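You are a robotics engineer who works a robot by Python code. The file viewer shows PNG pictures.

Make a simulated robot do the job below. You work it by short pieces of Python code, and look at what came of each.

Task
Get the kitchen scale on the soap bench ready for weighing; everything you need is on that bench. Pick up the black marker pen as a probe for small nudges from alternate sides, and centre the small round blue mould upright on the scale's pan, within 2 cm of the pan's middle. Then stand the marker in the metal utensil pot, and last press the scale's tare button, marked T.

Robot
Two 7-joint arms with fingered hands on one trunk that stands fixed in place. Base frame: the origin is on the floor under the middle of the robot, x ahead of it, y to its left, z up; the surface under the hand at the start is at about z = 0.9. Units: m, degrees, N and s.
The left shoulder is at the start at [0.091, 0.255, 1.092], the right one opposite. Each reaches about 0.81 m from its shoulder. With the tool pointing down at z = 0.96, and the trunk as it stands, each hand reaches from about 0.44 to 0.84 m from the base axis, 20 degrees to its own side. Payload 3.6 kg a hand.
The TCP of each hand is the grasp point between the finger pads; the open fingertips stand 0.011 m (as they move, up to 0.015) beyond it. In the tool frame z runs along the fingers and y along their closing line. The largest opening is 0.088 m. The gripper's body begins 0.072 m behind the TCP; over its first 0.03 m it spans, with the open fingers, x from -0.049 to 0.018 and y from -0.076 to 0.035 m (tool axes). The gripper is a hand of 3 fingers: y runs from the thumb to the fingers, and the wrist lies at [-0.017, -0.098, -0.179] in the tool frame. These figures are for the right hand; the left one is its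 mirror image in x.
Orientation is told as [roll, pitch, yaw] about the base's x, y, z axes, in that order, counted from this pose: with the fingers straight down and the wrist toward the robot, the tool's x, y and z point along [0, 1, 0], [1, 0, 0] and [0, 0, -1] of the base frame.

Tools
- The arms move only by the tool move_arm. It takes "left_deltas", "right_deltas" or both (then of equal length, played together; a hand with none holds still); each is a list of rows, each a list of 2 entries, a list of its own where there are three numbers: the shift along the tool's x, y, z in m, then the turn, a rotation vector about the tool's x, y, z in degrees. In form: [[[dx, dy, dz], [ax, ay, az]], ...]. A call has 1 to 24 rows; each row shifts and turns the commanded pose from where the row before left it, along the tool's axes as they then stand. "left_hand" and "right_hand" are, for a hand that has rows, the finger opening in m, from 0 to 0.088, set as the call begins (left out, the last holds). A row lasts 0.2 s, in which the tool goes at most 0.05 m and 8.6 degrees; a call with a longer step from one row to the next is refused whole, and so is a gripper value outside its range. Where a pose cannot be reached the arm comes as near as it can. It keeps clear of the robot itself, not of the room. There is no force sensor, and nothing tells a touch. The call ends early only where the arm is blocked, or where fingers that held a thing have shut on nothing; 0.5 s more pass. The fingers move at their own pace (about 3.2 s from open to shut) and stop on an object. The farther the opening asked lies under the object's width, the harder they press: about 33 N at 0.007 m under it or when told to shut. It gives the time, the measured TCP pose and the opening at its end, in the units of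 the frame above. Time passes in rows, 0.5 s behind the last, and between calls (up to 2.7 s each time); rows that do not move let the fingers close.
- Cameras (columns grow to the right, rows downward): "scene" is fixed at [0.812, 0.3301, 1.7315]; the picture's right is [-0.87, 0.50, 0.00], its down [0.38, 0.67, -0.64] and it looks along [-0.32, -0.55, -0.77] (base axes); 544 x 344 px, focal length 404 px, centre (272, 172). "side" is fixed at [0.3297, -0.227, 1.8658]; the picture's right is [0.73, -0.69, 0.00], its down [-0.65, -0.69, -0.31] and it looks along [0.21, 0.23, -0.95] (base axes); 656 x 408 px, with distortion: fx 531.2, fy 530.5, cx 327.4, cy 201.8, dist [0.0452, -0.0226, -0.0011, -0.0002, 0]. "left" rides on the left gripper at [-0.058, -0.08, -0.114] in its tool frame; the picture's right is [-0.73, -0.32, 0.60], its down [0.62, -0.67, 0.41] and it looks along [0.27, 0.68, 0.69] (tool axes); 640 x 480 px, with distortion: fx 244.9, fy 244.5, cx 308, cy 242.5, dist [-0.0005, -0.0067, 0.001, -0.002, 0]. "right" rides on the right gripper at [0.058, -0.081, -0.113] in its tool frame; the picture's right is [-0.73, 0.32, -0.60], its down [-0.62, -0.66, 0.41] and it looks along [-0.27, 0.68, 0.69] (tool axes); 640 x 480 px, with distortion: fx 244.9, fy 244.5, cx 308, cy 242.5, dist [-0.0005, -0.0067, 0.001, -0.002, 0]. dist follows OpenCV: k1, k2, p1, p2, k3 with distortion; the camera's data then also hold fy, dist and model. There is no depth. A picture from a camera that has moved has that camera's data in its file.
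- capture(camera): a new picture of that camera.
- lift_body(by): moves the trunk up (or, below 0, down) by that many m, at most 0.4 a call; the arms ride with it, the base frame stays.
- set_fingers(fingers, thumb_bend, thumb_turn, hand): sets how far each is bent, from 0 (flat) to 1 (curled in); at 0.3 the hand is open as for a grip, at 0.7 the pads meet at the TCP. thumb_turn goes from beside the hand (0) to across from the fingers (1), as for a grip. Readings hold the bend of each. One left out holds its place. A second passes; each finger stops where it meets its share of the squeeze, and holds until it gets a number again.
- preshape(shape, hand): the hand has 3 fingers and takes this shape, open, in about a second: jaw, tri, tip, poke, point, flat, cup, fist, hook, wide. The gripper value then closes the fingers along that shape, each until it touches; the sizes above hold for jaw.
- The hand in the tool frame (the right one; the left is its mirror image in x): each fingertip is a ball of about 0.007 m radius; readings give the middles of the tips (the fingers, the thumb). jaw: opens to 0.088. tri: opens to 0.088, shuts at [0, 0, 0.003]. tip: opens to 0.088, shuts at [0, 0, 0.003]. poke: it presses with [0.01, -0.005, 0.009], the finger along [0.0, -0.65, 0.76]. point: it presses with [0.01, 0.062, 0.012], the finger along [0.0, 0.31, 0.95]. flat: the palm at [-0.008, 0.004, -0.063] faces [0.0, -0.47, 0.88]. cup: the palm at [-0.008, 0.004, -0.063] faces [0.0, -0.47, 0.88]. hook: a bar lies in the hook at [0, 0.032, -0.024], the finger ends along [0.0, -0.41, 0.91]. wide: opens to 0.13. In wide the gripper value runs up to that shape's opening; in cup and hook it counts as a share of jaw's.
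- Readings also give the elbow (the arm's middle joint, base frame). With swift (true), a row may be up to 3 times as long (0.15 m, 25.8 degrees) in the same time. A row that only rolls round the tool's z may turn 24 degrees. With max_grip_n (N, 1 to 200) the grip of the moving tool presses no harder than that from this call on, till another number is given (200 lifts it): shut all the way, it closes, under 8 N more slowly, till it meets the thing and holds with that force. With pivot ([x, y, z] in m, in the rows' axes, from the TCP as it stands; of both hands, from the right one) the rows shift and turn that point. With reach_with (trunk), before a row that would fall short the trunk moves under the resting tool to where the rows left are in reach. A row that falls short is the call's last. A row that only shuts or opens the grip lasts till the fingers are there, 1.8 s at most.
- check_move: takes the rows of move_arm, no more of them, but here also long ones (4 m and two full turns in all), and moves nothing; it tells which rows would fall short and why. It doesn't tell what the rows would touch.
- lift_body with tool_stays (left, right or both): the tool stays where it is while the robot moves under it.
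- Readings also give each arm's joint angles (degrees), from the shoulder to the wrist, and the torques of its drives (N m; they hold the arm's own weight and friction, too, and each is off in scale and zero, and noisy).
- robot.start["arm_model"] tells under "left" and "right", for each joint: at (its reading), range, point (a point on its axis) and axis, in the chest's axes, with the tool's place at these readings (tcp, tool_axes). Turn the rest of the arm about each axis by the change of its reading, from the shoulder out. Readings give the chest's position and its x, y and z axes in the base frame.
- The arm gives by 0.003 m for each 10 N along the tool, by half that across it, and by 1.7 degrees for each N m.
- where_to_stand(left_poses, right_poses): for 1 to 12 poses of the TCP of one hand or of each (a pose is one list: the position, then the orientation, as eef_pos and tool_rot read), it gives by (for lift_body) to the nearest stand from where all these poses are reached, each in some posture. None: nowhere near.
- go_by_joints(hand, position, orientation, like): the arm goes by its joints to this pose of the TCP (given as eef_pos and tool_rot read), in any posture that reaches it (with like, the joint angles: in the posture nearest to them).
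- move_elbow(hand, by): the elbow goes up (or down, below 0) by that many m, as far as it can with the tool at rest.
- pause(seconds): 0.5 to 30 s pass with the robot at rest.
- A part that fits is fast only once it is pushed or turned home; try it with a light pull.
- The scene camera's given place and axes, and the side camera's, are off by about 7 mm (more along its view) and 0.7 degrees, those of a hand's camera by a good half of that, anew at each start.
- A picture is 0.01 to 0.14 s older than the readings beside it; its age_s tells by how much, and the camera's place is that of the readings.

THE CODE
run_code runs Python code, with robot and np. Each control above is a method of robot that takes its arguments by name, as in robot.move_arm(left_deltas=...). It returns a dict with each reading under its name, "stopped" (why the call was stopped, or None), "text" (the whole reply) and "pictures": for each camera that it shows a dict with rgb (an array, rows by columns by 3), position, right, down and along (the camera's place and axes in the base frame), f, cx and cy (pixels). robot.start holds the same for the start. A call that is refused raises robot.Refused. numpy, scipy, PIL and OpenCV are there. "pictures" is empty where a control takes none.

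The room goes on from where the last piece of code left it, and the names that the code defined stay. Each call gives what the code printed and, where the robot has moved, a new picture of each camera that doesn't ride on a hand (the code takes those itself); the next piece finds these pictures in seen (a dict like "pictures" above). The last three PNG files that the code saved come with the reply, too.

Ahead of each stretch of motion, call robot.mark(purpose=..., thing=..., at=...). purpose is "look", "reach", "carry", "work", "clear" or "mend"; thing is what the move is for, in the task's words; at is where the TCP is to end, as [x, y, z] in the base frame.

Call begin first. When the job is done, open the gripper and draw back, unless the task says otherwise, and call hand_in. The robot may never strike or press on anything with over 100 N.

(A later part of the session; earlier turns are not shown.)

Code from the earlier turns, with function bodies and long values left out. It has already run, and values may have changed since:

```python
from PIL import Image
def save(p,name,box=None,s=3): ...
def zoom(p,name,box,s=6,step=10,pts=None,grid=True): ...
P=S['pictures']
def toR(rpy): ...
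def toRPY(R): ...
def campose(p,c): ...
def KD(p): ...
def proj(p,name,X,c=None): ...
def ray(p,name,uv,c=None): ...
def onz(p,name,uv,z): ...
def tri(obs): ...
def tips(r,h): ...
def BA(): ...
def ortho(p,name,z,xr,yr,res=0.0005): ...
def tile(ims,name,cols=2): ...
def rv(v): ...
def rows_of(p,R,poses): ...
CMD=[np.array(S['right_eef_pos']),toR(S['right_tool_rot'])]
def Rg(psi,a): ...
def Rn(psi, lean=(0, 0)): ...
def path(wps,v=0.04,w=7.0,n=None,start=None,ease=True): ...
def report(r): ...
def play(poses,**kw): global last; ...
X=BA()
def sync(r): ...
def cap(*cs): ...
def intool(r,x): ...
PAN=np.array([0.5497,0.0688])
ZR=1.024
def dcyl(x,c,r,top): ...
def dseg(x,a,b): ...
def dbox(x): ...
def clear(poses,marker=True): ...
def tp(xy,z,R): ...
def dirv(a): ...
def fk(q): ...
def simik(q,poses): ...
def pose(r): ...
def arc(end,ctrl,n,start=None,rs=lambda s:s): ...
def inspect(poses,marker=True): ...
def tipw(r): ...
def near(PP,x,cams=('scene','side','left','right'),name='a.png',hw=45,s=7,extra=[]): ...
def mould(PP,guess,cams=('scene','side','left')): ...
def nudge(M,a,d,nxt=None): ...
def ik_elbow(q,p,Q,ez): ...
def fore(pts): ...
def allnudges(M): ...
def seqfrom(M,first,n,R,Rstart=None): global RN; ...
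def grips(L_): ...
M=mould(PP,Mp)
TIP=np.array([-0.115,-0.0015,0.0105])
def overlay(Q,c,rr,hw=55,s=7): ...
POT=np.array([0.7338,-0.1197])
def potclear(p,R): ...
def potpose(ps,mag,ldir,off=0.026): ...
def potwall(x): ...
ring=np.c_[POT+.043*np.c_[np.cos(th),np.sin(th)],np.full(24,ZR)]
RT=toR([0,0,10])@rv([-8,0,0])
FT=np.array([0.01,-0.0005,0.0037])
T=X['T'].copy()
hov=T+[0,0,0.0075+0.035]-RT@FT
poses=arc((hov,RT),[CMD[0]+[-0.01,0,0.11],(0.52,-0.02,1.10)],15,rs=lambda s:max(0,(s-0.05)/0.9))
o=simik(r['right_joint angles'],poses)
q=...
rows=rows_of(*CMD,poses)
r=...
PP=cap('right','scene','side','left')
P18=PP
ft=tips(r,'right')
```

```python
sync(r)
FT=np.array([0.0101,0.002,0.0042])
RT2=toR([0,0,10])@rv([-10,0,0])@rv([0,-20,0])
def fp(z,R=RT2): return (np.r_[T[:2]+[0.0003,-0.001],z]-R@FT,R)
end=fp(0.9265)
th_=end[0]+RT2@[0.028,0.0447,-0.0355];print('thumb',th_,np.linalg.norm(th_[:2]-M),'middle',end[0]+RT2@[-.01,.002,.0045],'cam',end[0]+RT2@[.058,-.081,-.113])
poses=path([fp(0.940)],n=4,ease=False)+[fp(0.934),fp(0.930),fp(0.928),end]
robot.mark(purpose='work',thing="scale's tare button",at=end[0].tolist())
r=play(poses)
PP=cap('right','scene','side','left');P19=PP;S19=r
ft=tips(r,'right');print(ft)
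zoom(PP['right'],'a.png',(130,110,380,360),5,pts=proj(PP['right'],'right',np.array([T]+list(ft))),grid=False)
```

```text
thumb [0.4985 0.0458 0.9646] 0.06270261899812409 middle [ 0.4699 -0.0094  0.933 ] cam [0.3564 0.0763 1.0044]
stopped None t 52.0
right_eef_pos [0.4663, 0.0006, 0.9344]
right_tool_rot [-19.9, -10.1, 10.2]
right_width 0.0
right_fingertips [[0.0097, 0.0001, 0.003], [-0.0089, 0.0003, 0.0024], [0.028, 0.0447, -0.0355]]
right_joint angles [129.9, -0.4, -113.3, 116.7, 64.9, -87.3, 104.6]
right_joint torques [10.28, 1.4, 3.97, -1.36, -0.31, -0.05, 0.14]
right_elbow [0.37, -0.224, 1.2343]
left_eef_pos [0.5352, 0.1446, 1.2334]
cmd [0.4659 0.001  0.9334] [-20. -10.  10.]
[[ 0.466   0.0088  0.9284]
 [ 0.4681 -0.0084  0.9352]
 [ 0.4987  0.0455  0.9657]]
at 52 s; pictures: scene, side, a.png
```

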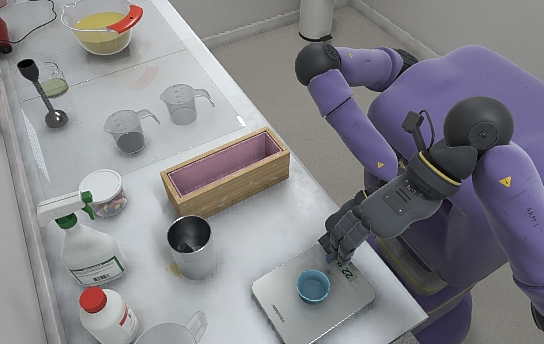

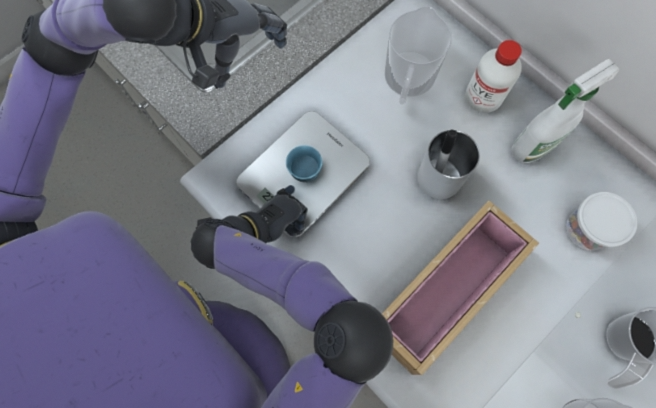

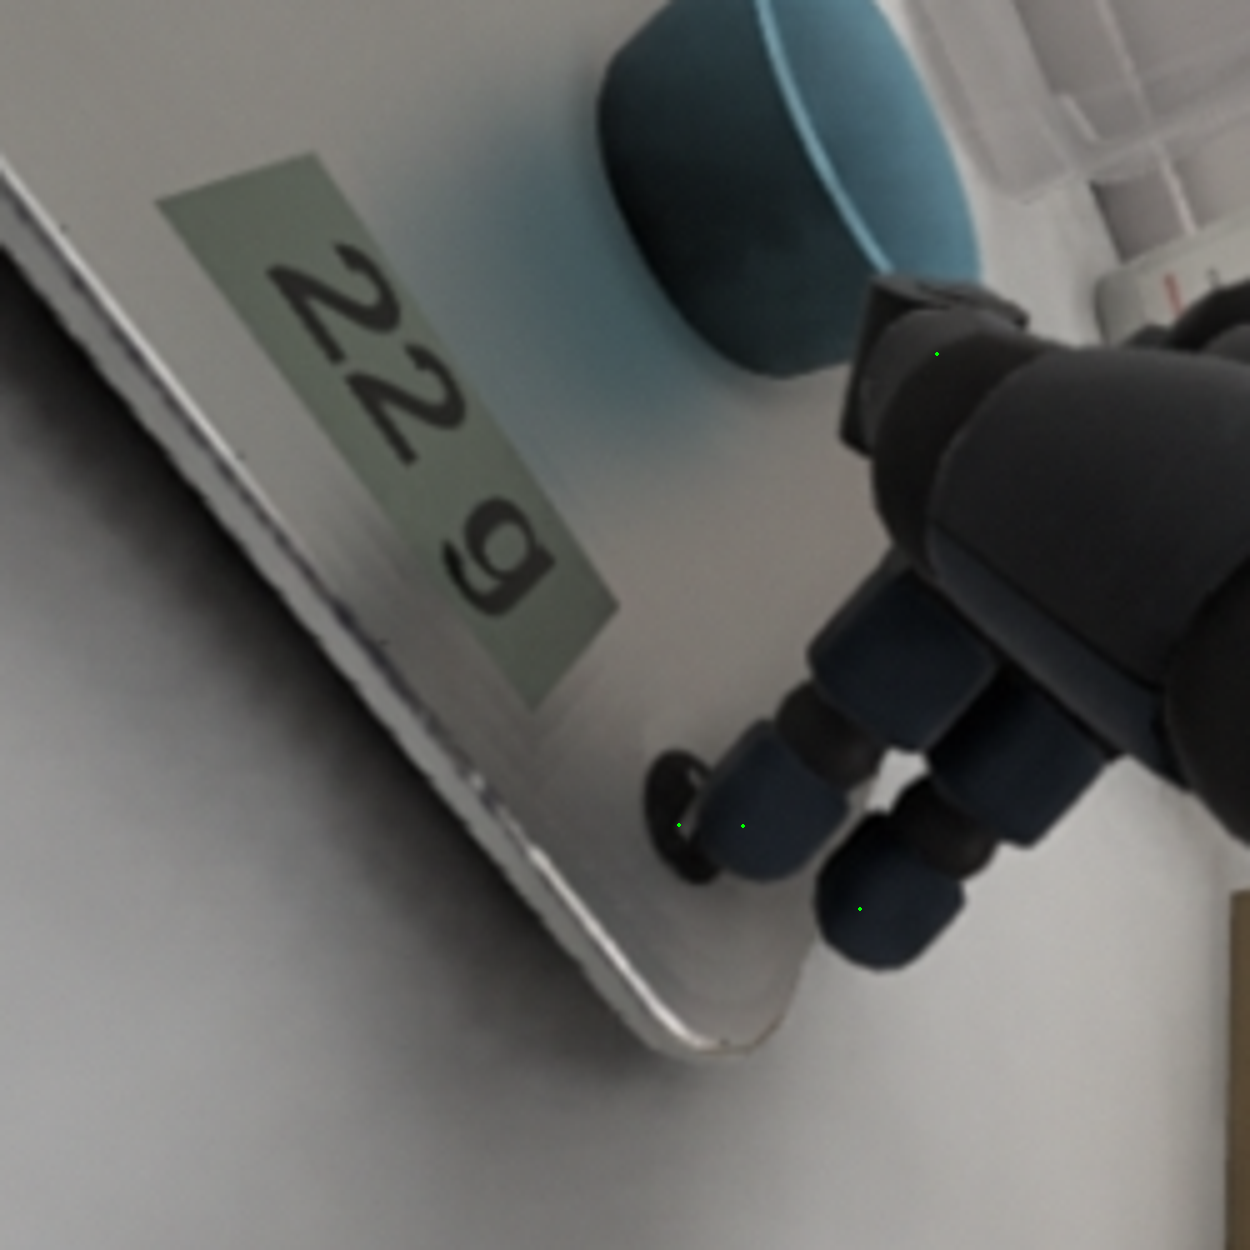

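```python
q=CMD[0]+[0,0,-0.002]
robot.mark(purpose='work',thing="scale's tare button",at=q.tolist())
r=play([(q,CMD[1])])
PP=cap('right','scene','side','left');P20=PP;S20=r
ft=tips(r,'right');print(ft)
zoom(PP['right'],'a.png',(130,110,380,360),4,grid=False)
ims=[]
for Q in (P19,P20):
    g=dict(rgb=(255*(Q['right']['rgb']/255.)**0.55).astype(np.uint8))
    zoom(g,'b.png',(245,240,315,310),10);ims.append(Image.open('b.png').copy())
tile(ims,'b.png',2)
```

```text
stopped None t 52.5
right_eef_pos [0.4665, 0.0007, 0.9342]
right_tool_rot [-19.9, -10.3, 10.1]
right_width 0.0
right_fingertips [[0.0096, -0.0012, 0.002], [-0.0097, -0.0009, 0.0032], [0.028, 0.0447, -0.0355]]
right_joint angles [129.8, -0.5, -113.3, 116.7, 64.6, -87.4, 104.8]
right_joint torques [8.32, 0.44, 3.2, -0.9, 0.12, 0.55, 0.13]
right_elbow [0.3684, -0.2244, 1.2365]
left_eef_pos [0.5349, 0.1442, 1.2335]
cmd [0.4659 0.001  0.9314] [-20. -10.  10.]
[[ 0.4648  0.0089  0.9289]
 [ 0.4674 -0.0095  0.9343]
 [ 0.4989  0.0455  0.9657]]
at 53 s; pictures: scene, side, a.png, b.png
```

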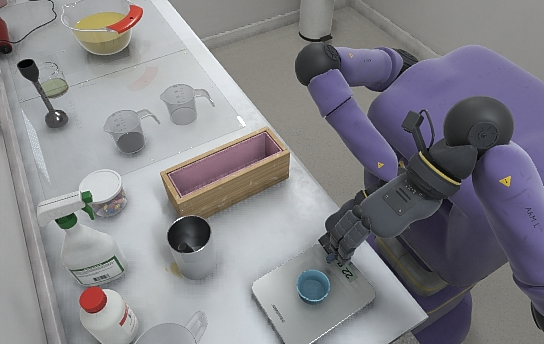

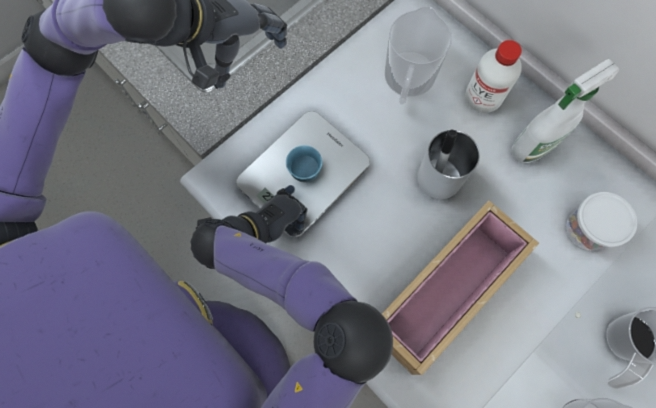

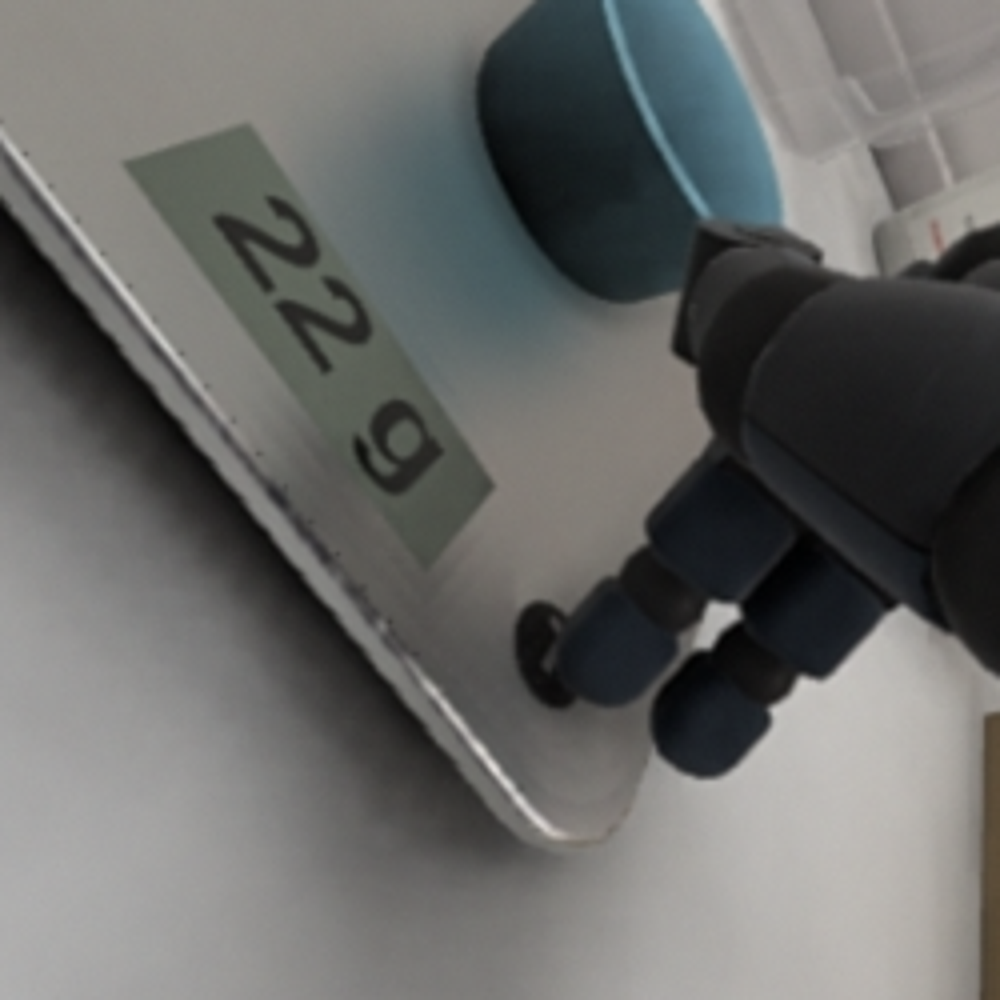

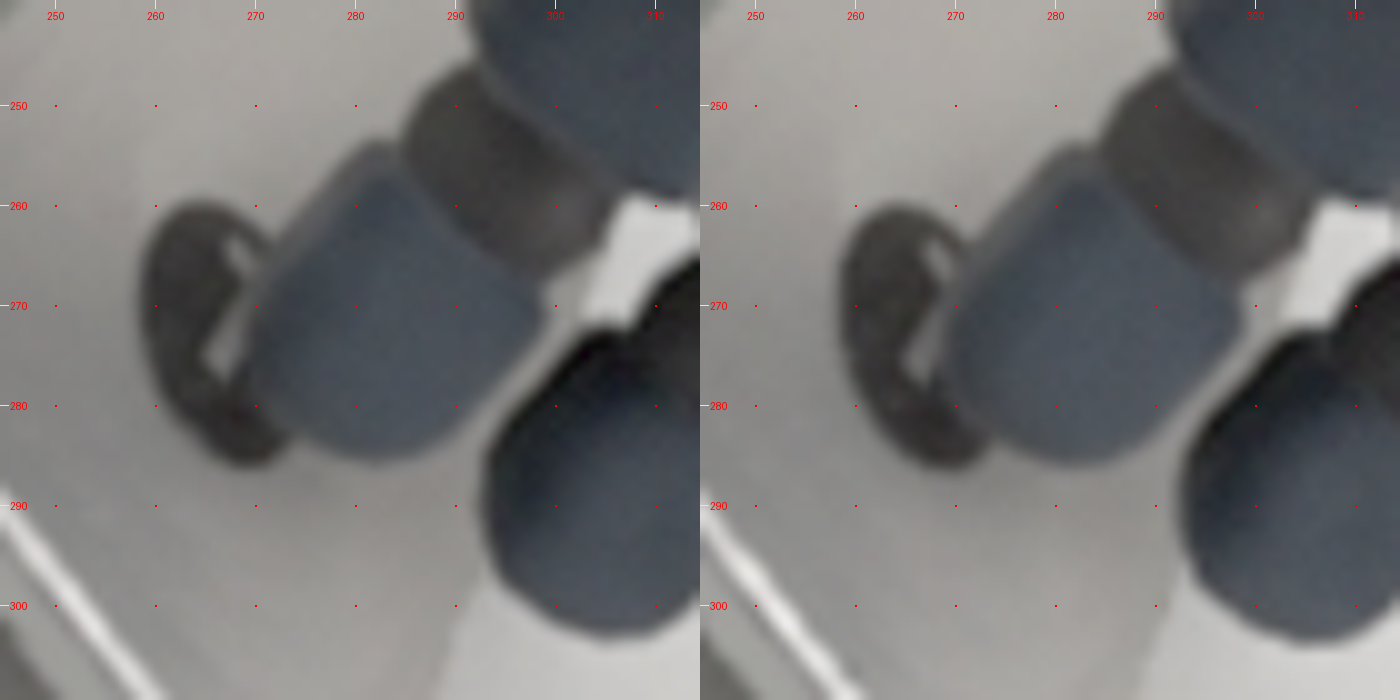

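```python
q=CMD[0]+[0,0,0.03]
robot.mark(purpose='clear',thing="scale's tare button",at=q.tolist())
r=play([(CMD[0]+[0,0,h],CMD[1]) for h in (0.008,0.02,0.03)])
PP=cap('right','scene','side','left');P21=PP;S21=r
zoom(PP['right'],'a.png',(110,110,380,380),4,grid=False)
```

```text
stopped None t 53.6
right_eef_pos [0.4664, 0.0001, 0.9612]
right_tool_rot [-19.9, -9.9, 10.1]
right_width 0.0
right_fingertips [[0.0097, 0.0004, 0.004], [-0.0101, 0.0001, 0.0033], [0.028, 0.0447, -0.0355]]
right_joint angles [132.2, 1.3, -110.3, 116.5, 67.8, -88.0, 101.3]
right_joint torques [11.76, 2.62, 4.61, -2.16, -0.5, -0.3, 0.08]
right_elbow [0.3613, -0.2339, 1.2465]
left_eef_pos [0.5352, 0.1444, 1.2334]
cmd [0.4659 0.001  0.9614] [-20. -10.  10.]
at 54 s; pictures: scene, side, a.png
```

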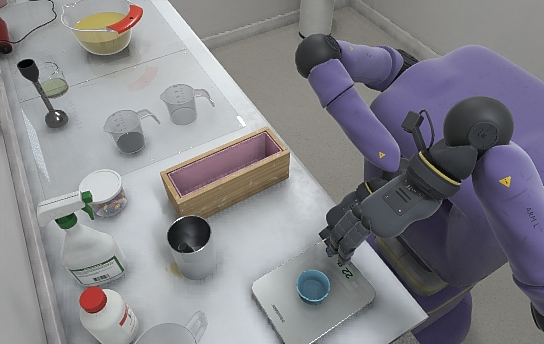

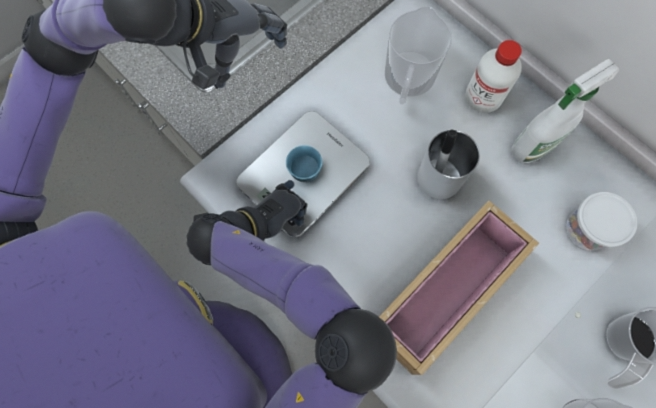

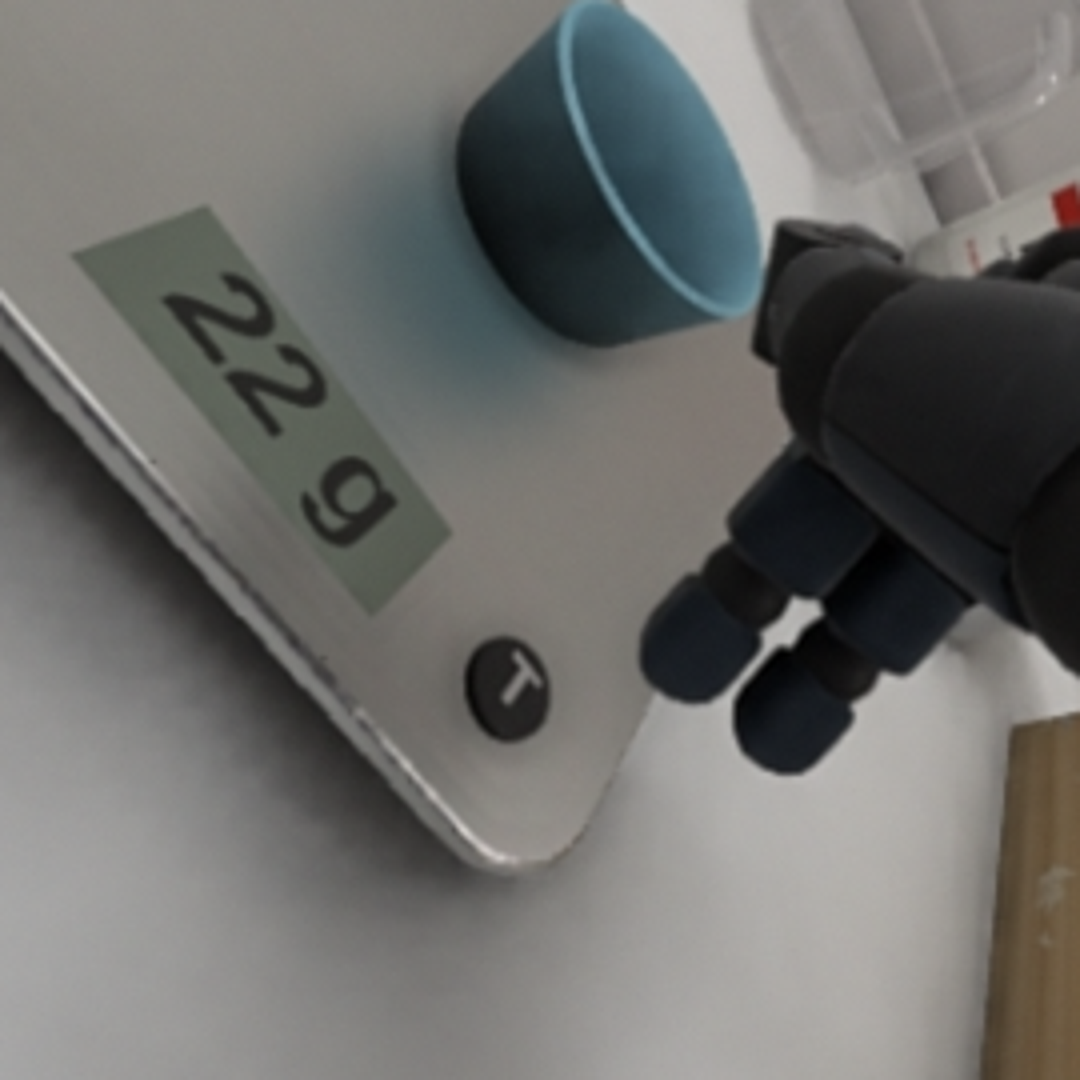

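```python
last=r=robot.pause(seconds=1.5);print(r['clock'])
PP=cap('right','scene','side','left');P22=PP
zoom(PP['right'],'a.png',(110,110,380,380),3,grid=False)
ims=[]
for Q in (P18,P19,P20,P22):
    g=dict(Q['right']);g['rgb']=(255*(g['rgb']/255.)**0.5).astype(np.uint8)
    u0,v0=proj(g,'right',T)[0].astype(int)
    zoom(g,'b.png',(u0-25,v0-25,u0+25,v0+25),12);ims.append(Image.open('b.png').copy())
tile(ims,'b.png',2)
```

```text
55.1
at 55 s; pictures: scene, side, a.png, b.png
```

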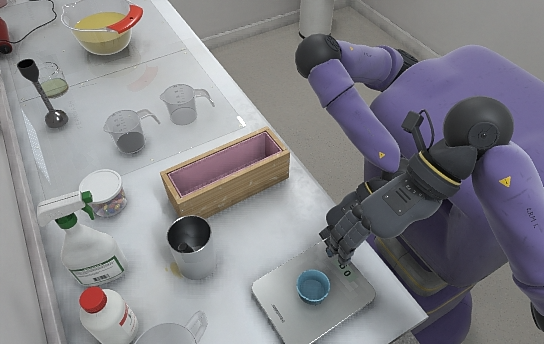

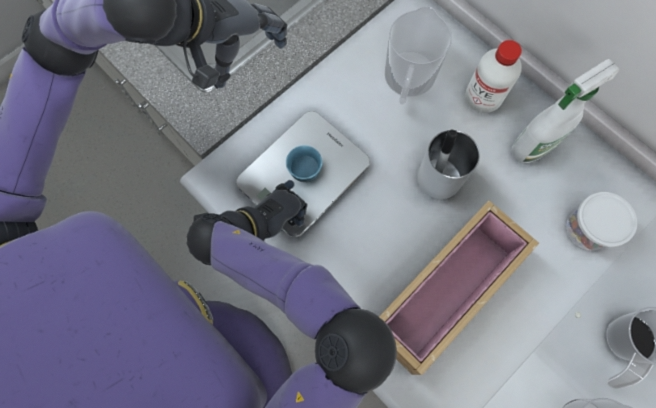

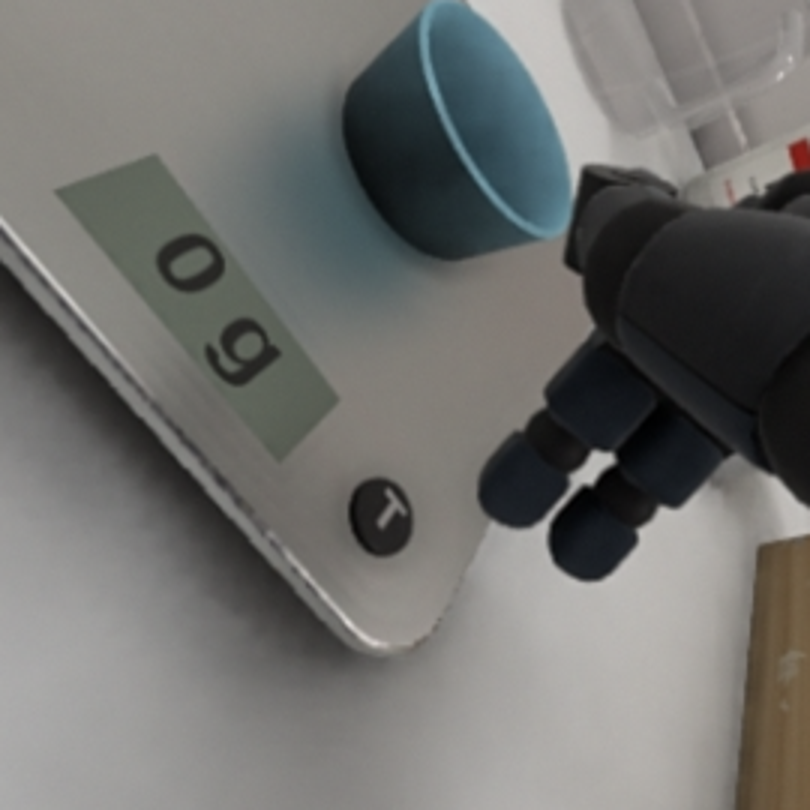

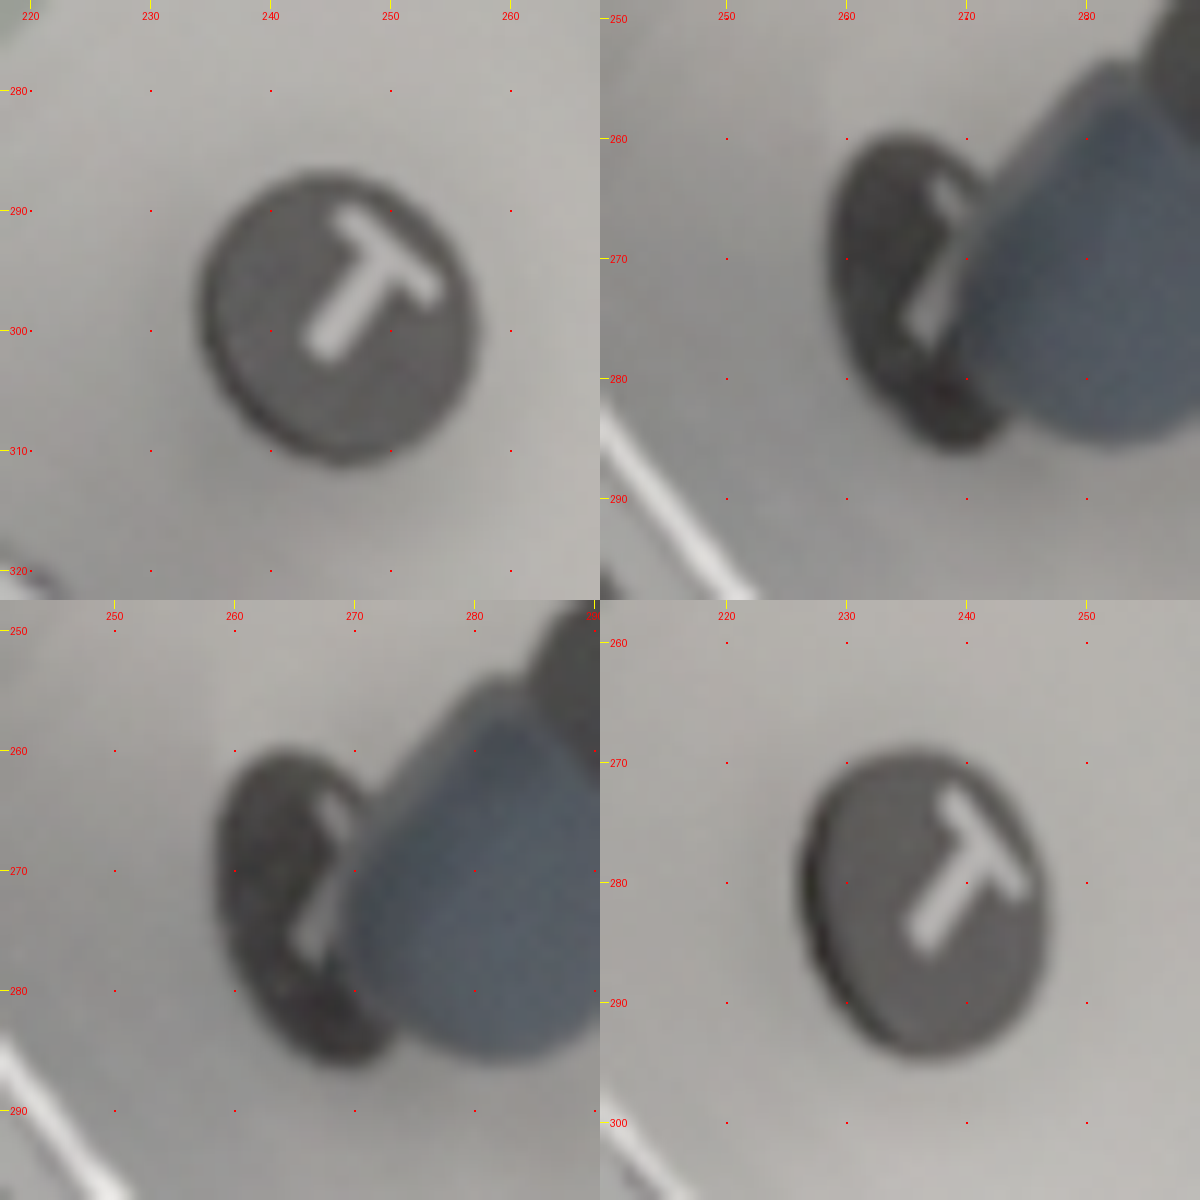

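```python
end=(np.array([0.45,-0.16,1.15]),toR([0,0,20]))
poses=arc(end,[CMD[0]+[-0.005,-0.03,0.11]],9)
print(clear(poses,False));c=robot.check_move(right_deltas=rows_of(*CMD,poses));print(c['text'])
if 'every row is in reach' in c['text']:
    robot.mark(purpose='clear',thing="kitchen scale",at=end[0].tolist())
    r=play(poses)
    last=r=robot.preshape(shape='jaw',hand='right');report(r)
PP=cap('right','scene','side','left')
M=mould(PP,M);print(M,np.linalg.norm(M-PAN))
tile([ortho(PP[c],c,0.9182,(0.42,0.70),(-0.05,0.19),0.0004) for c in ['side','left']],'a.png')
save(PP['right'],'b.png',None,1.5)
d=[Image.fromarray(np.clip(np.abs(PP[c]['rgb'].astype(int)-P[c]['rgb'])*3,0,255).astype(np.uint8)).resize((900,565)) for c in ('scene','side')]
zoom(PP['side'],'c.png',(400,115,500,205),6,grid=False);d.append(Image.open('c.png').copy())
tile(d,'c.png',2)
```

```text
{'pot': (0.196, 2, 9), 'jug': (0.258, 0, 9), 'box': (0.145, 6, 2), 'left': (0.158, 1, 18), 'lye': (0.373, 2, 9), 'spray': (0.345, 7, 9), 'pan': (0.041, 0, 2), 'noz': (0.345, 8, 9)}
every row is in reach
right fingertips at the last pose, as now bent (base frame): [[0.446, -0.151, 1.146], [0.453, -0.17, 1.146], [0.481, -0.119, 1.186]]
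stopped None t 57.9
right_eef_pos [0.4487, -0.1604, 1.1485]
right_tool_rot [-0.1, 0.0, 20.1]
right_width 0.0
right_fingertips [[0.0101, -0.0003, 0.004], [-0.0095, 0.0005, 0.0039], [0.028, 0.0447, -0.0355]]
right_joint angles [143.3, 48.6, -91.2, 118.1, 100.2, -80.3, 52.8]
right_joint torques [9.44, -3.77, 4.87, -2.77, -0.35, 0.37, 0.12]
right_elbow [0.2584, -0.4669, 1.2462]
left_eef_pos [0.5346, 0.1428, 1.2328]
cmd [ 0.45 -0.16  1.15] [ 0.  0. 20.]
stopped None t 58.8
right_eef_pos [0.4487, -0.1602, 1.1485]
right_tool_rot [-0.1, 0.0, 20.2]
right_width 0.0827
right_fingertips [[0.0103, 0.0483, 0.0043], [-0.0105, 0.0488, 0.003], [0.0051, -0.046, 0.003]]
right_joint angles [143.3, 48.6, -91.2, 118.1, 100.2, -80.2, 52.8]
right_joint torques [9.34, -2.9, 4.87, -3.08, -0.3, 0.28, 0.05]
right_elbow [0.2584, -0.4669, 1.2462]
left_eef_pos [0.5346, 0.1429, 1.2328]
cmd [ 0.45 -0.16  1.15] [ 0.  0. 20.]
scene [0.5555 0.0724] 0.95
side [0.5551 0.0703] 0.96
left [0.555  0.0706] 0.97
[0.5552 0.0711] 0.005922208587063448
at 59 s; pictures: scene, side, a.png, b.png, c.png
```

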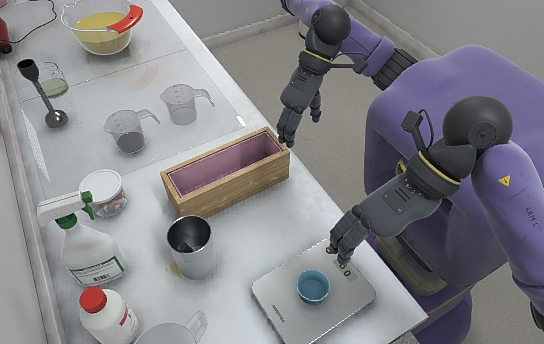

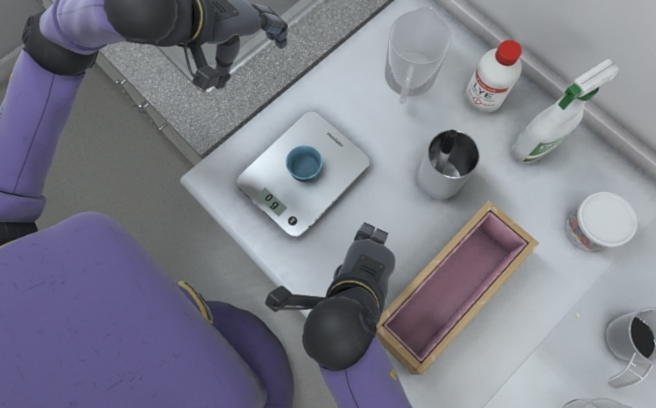

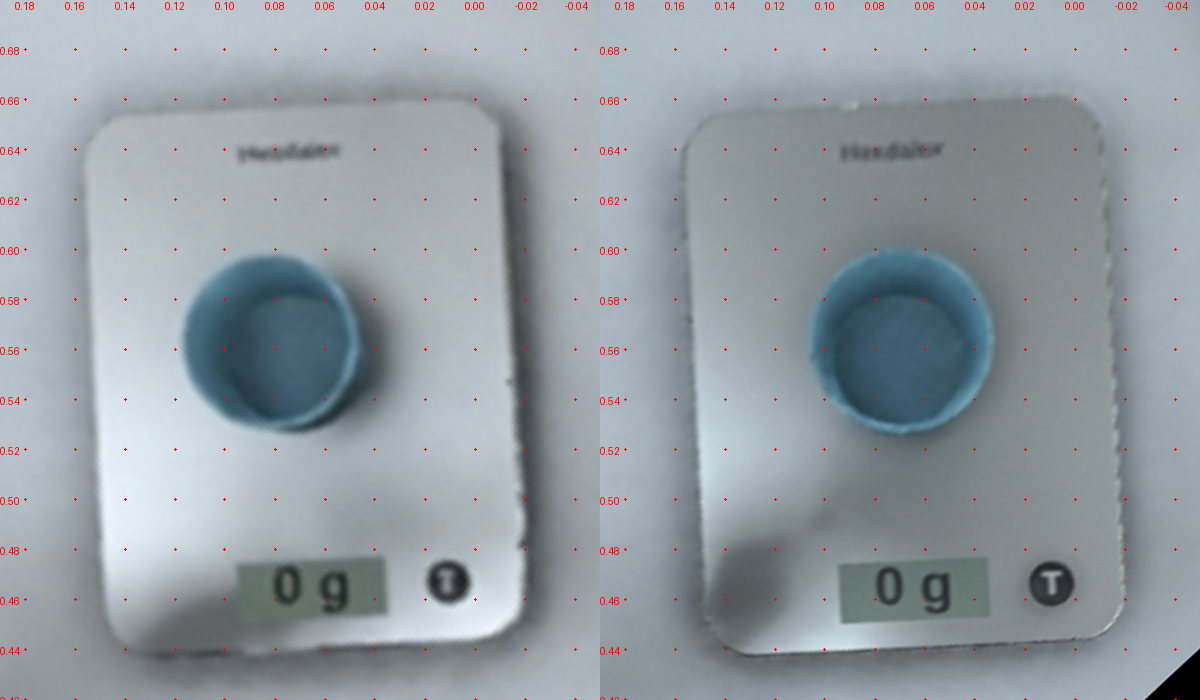

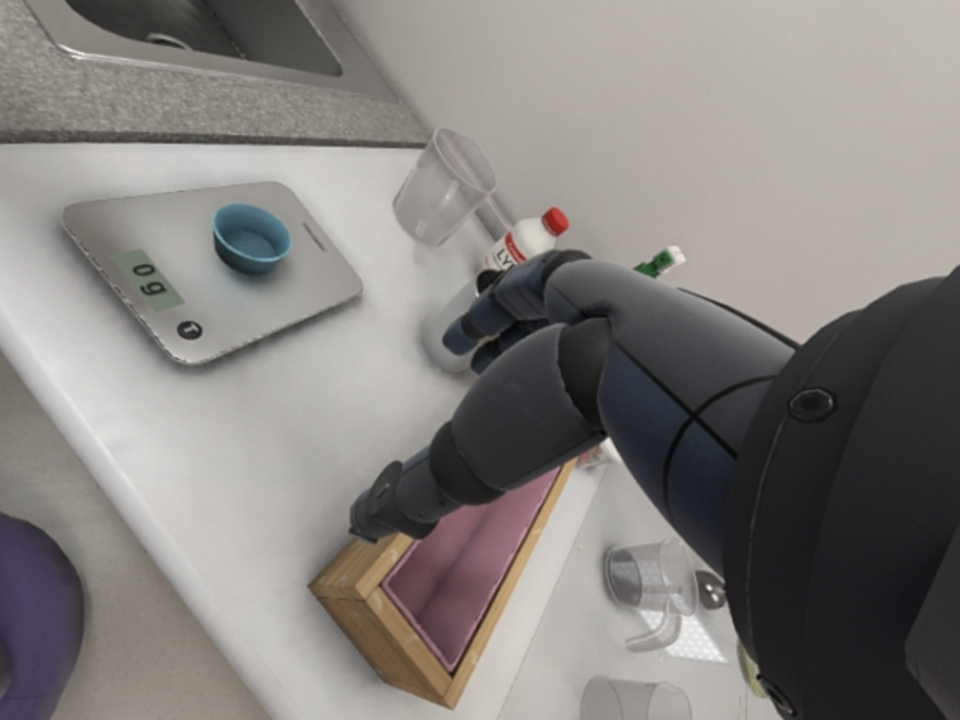

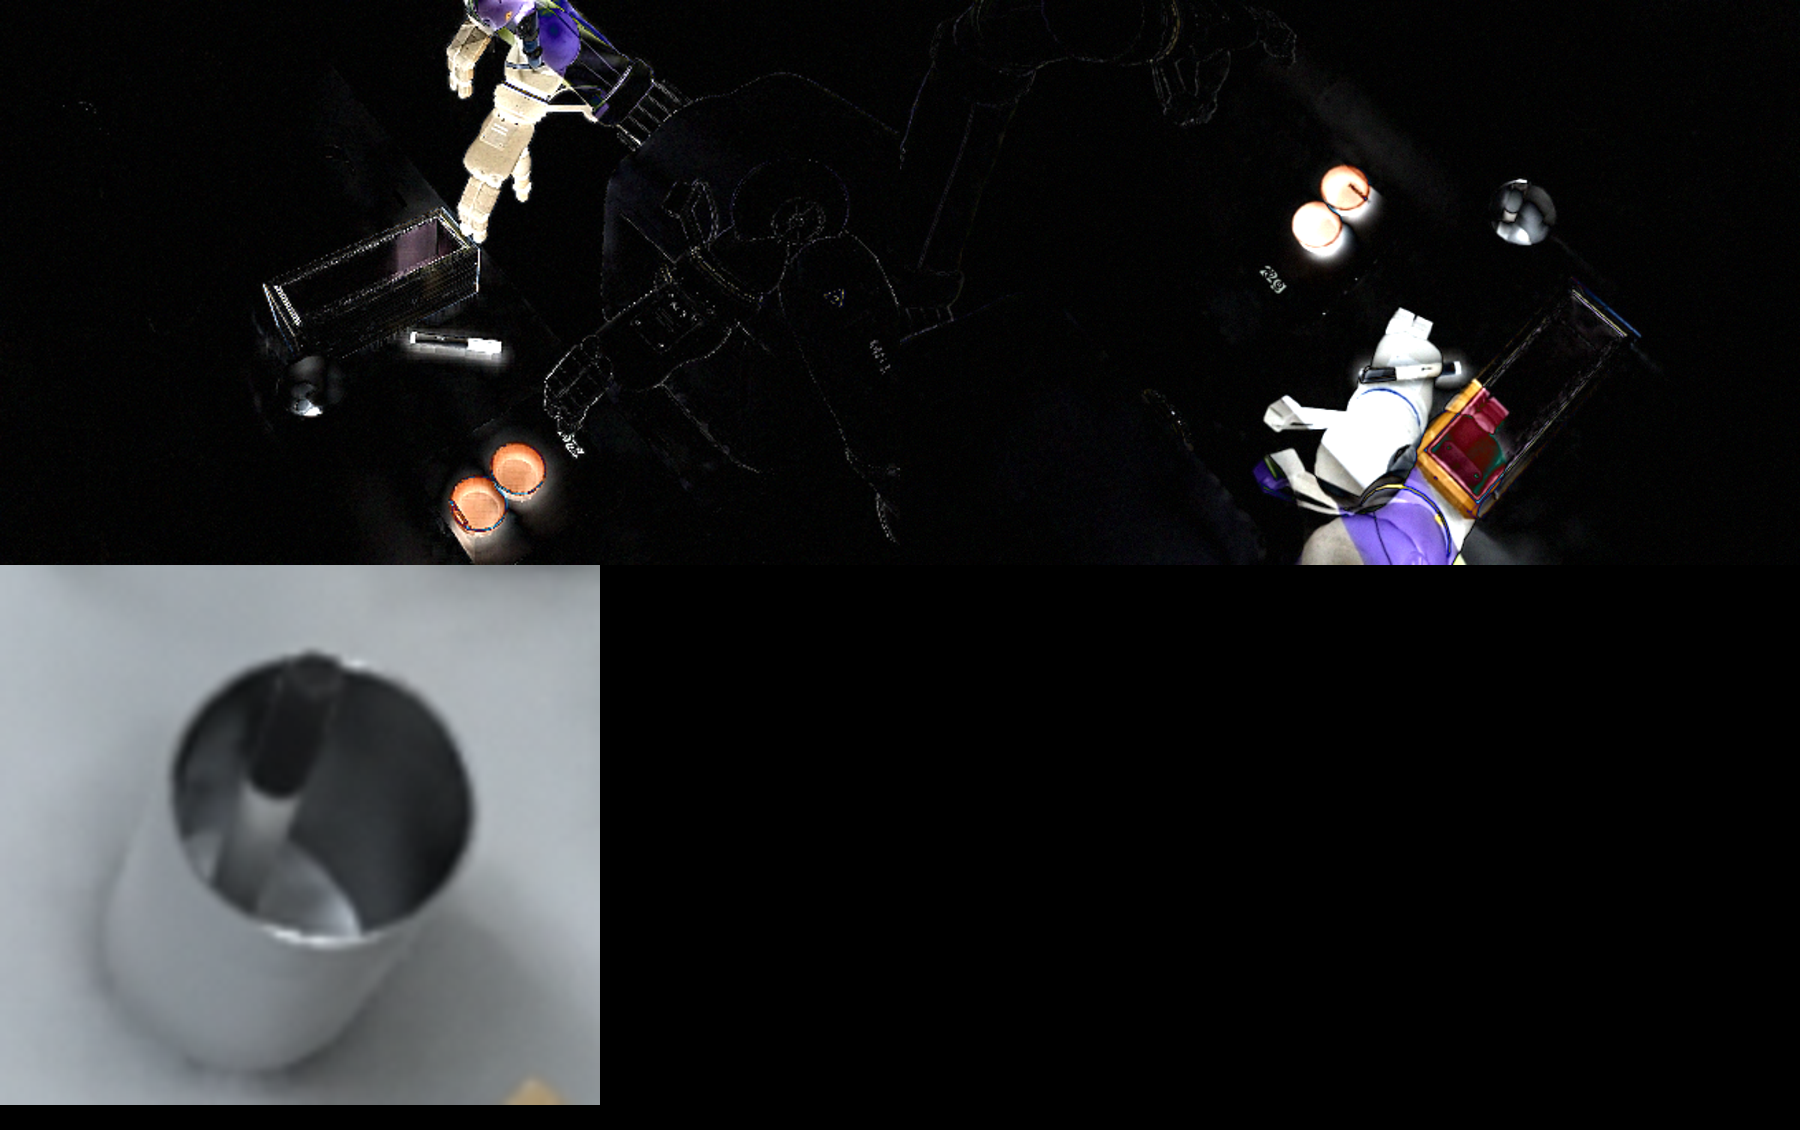

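Request:
hand_in()

```text
Handed in.
```

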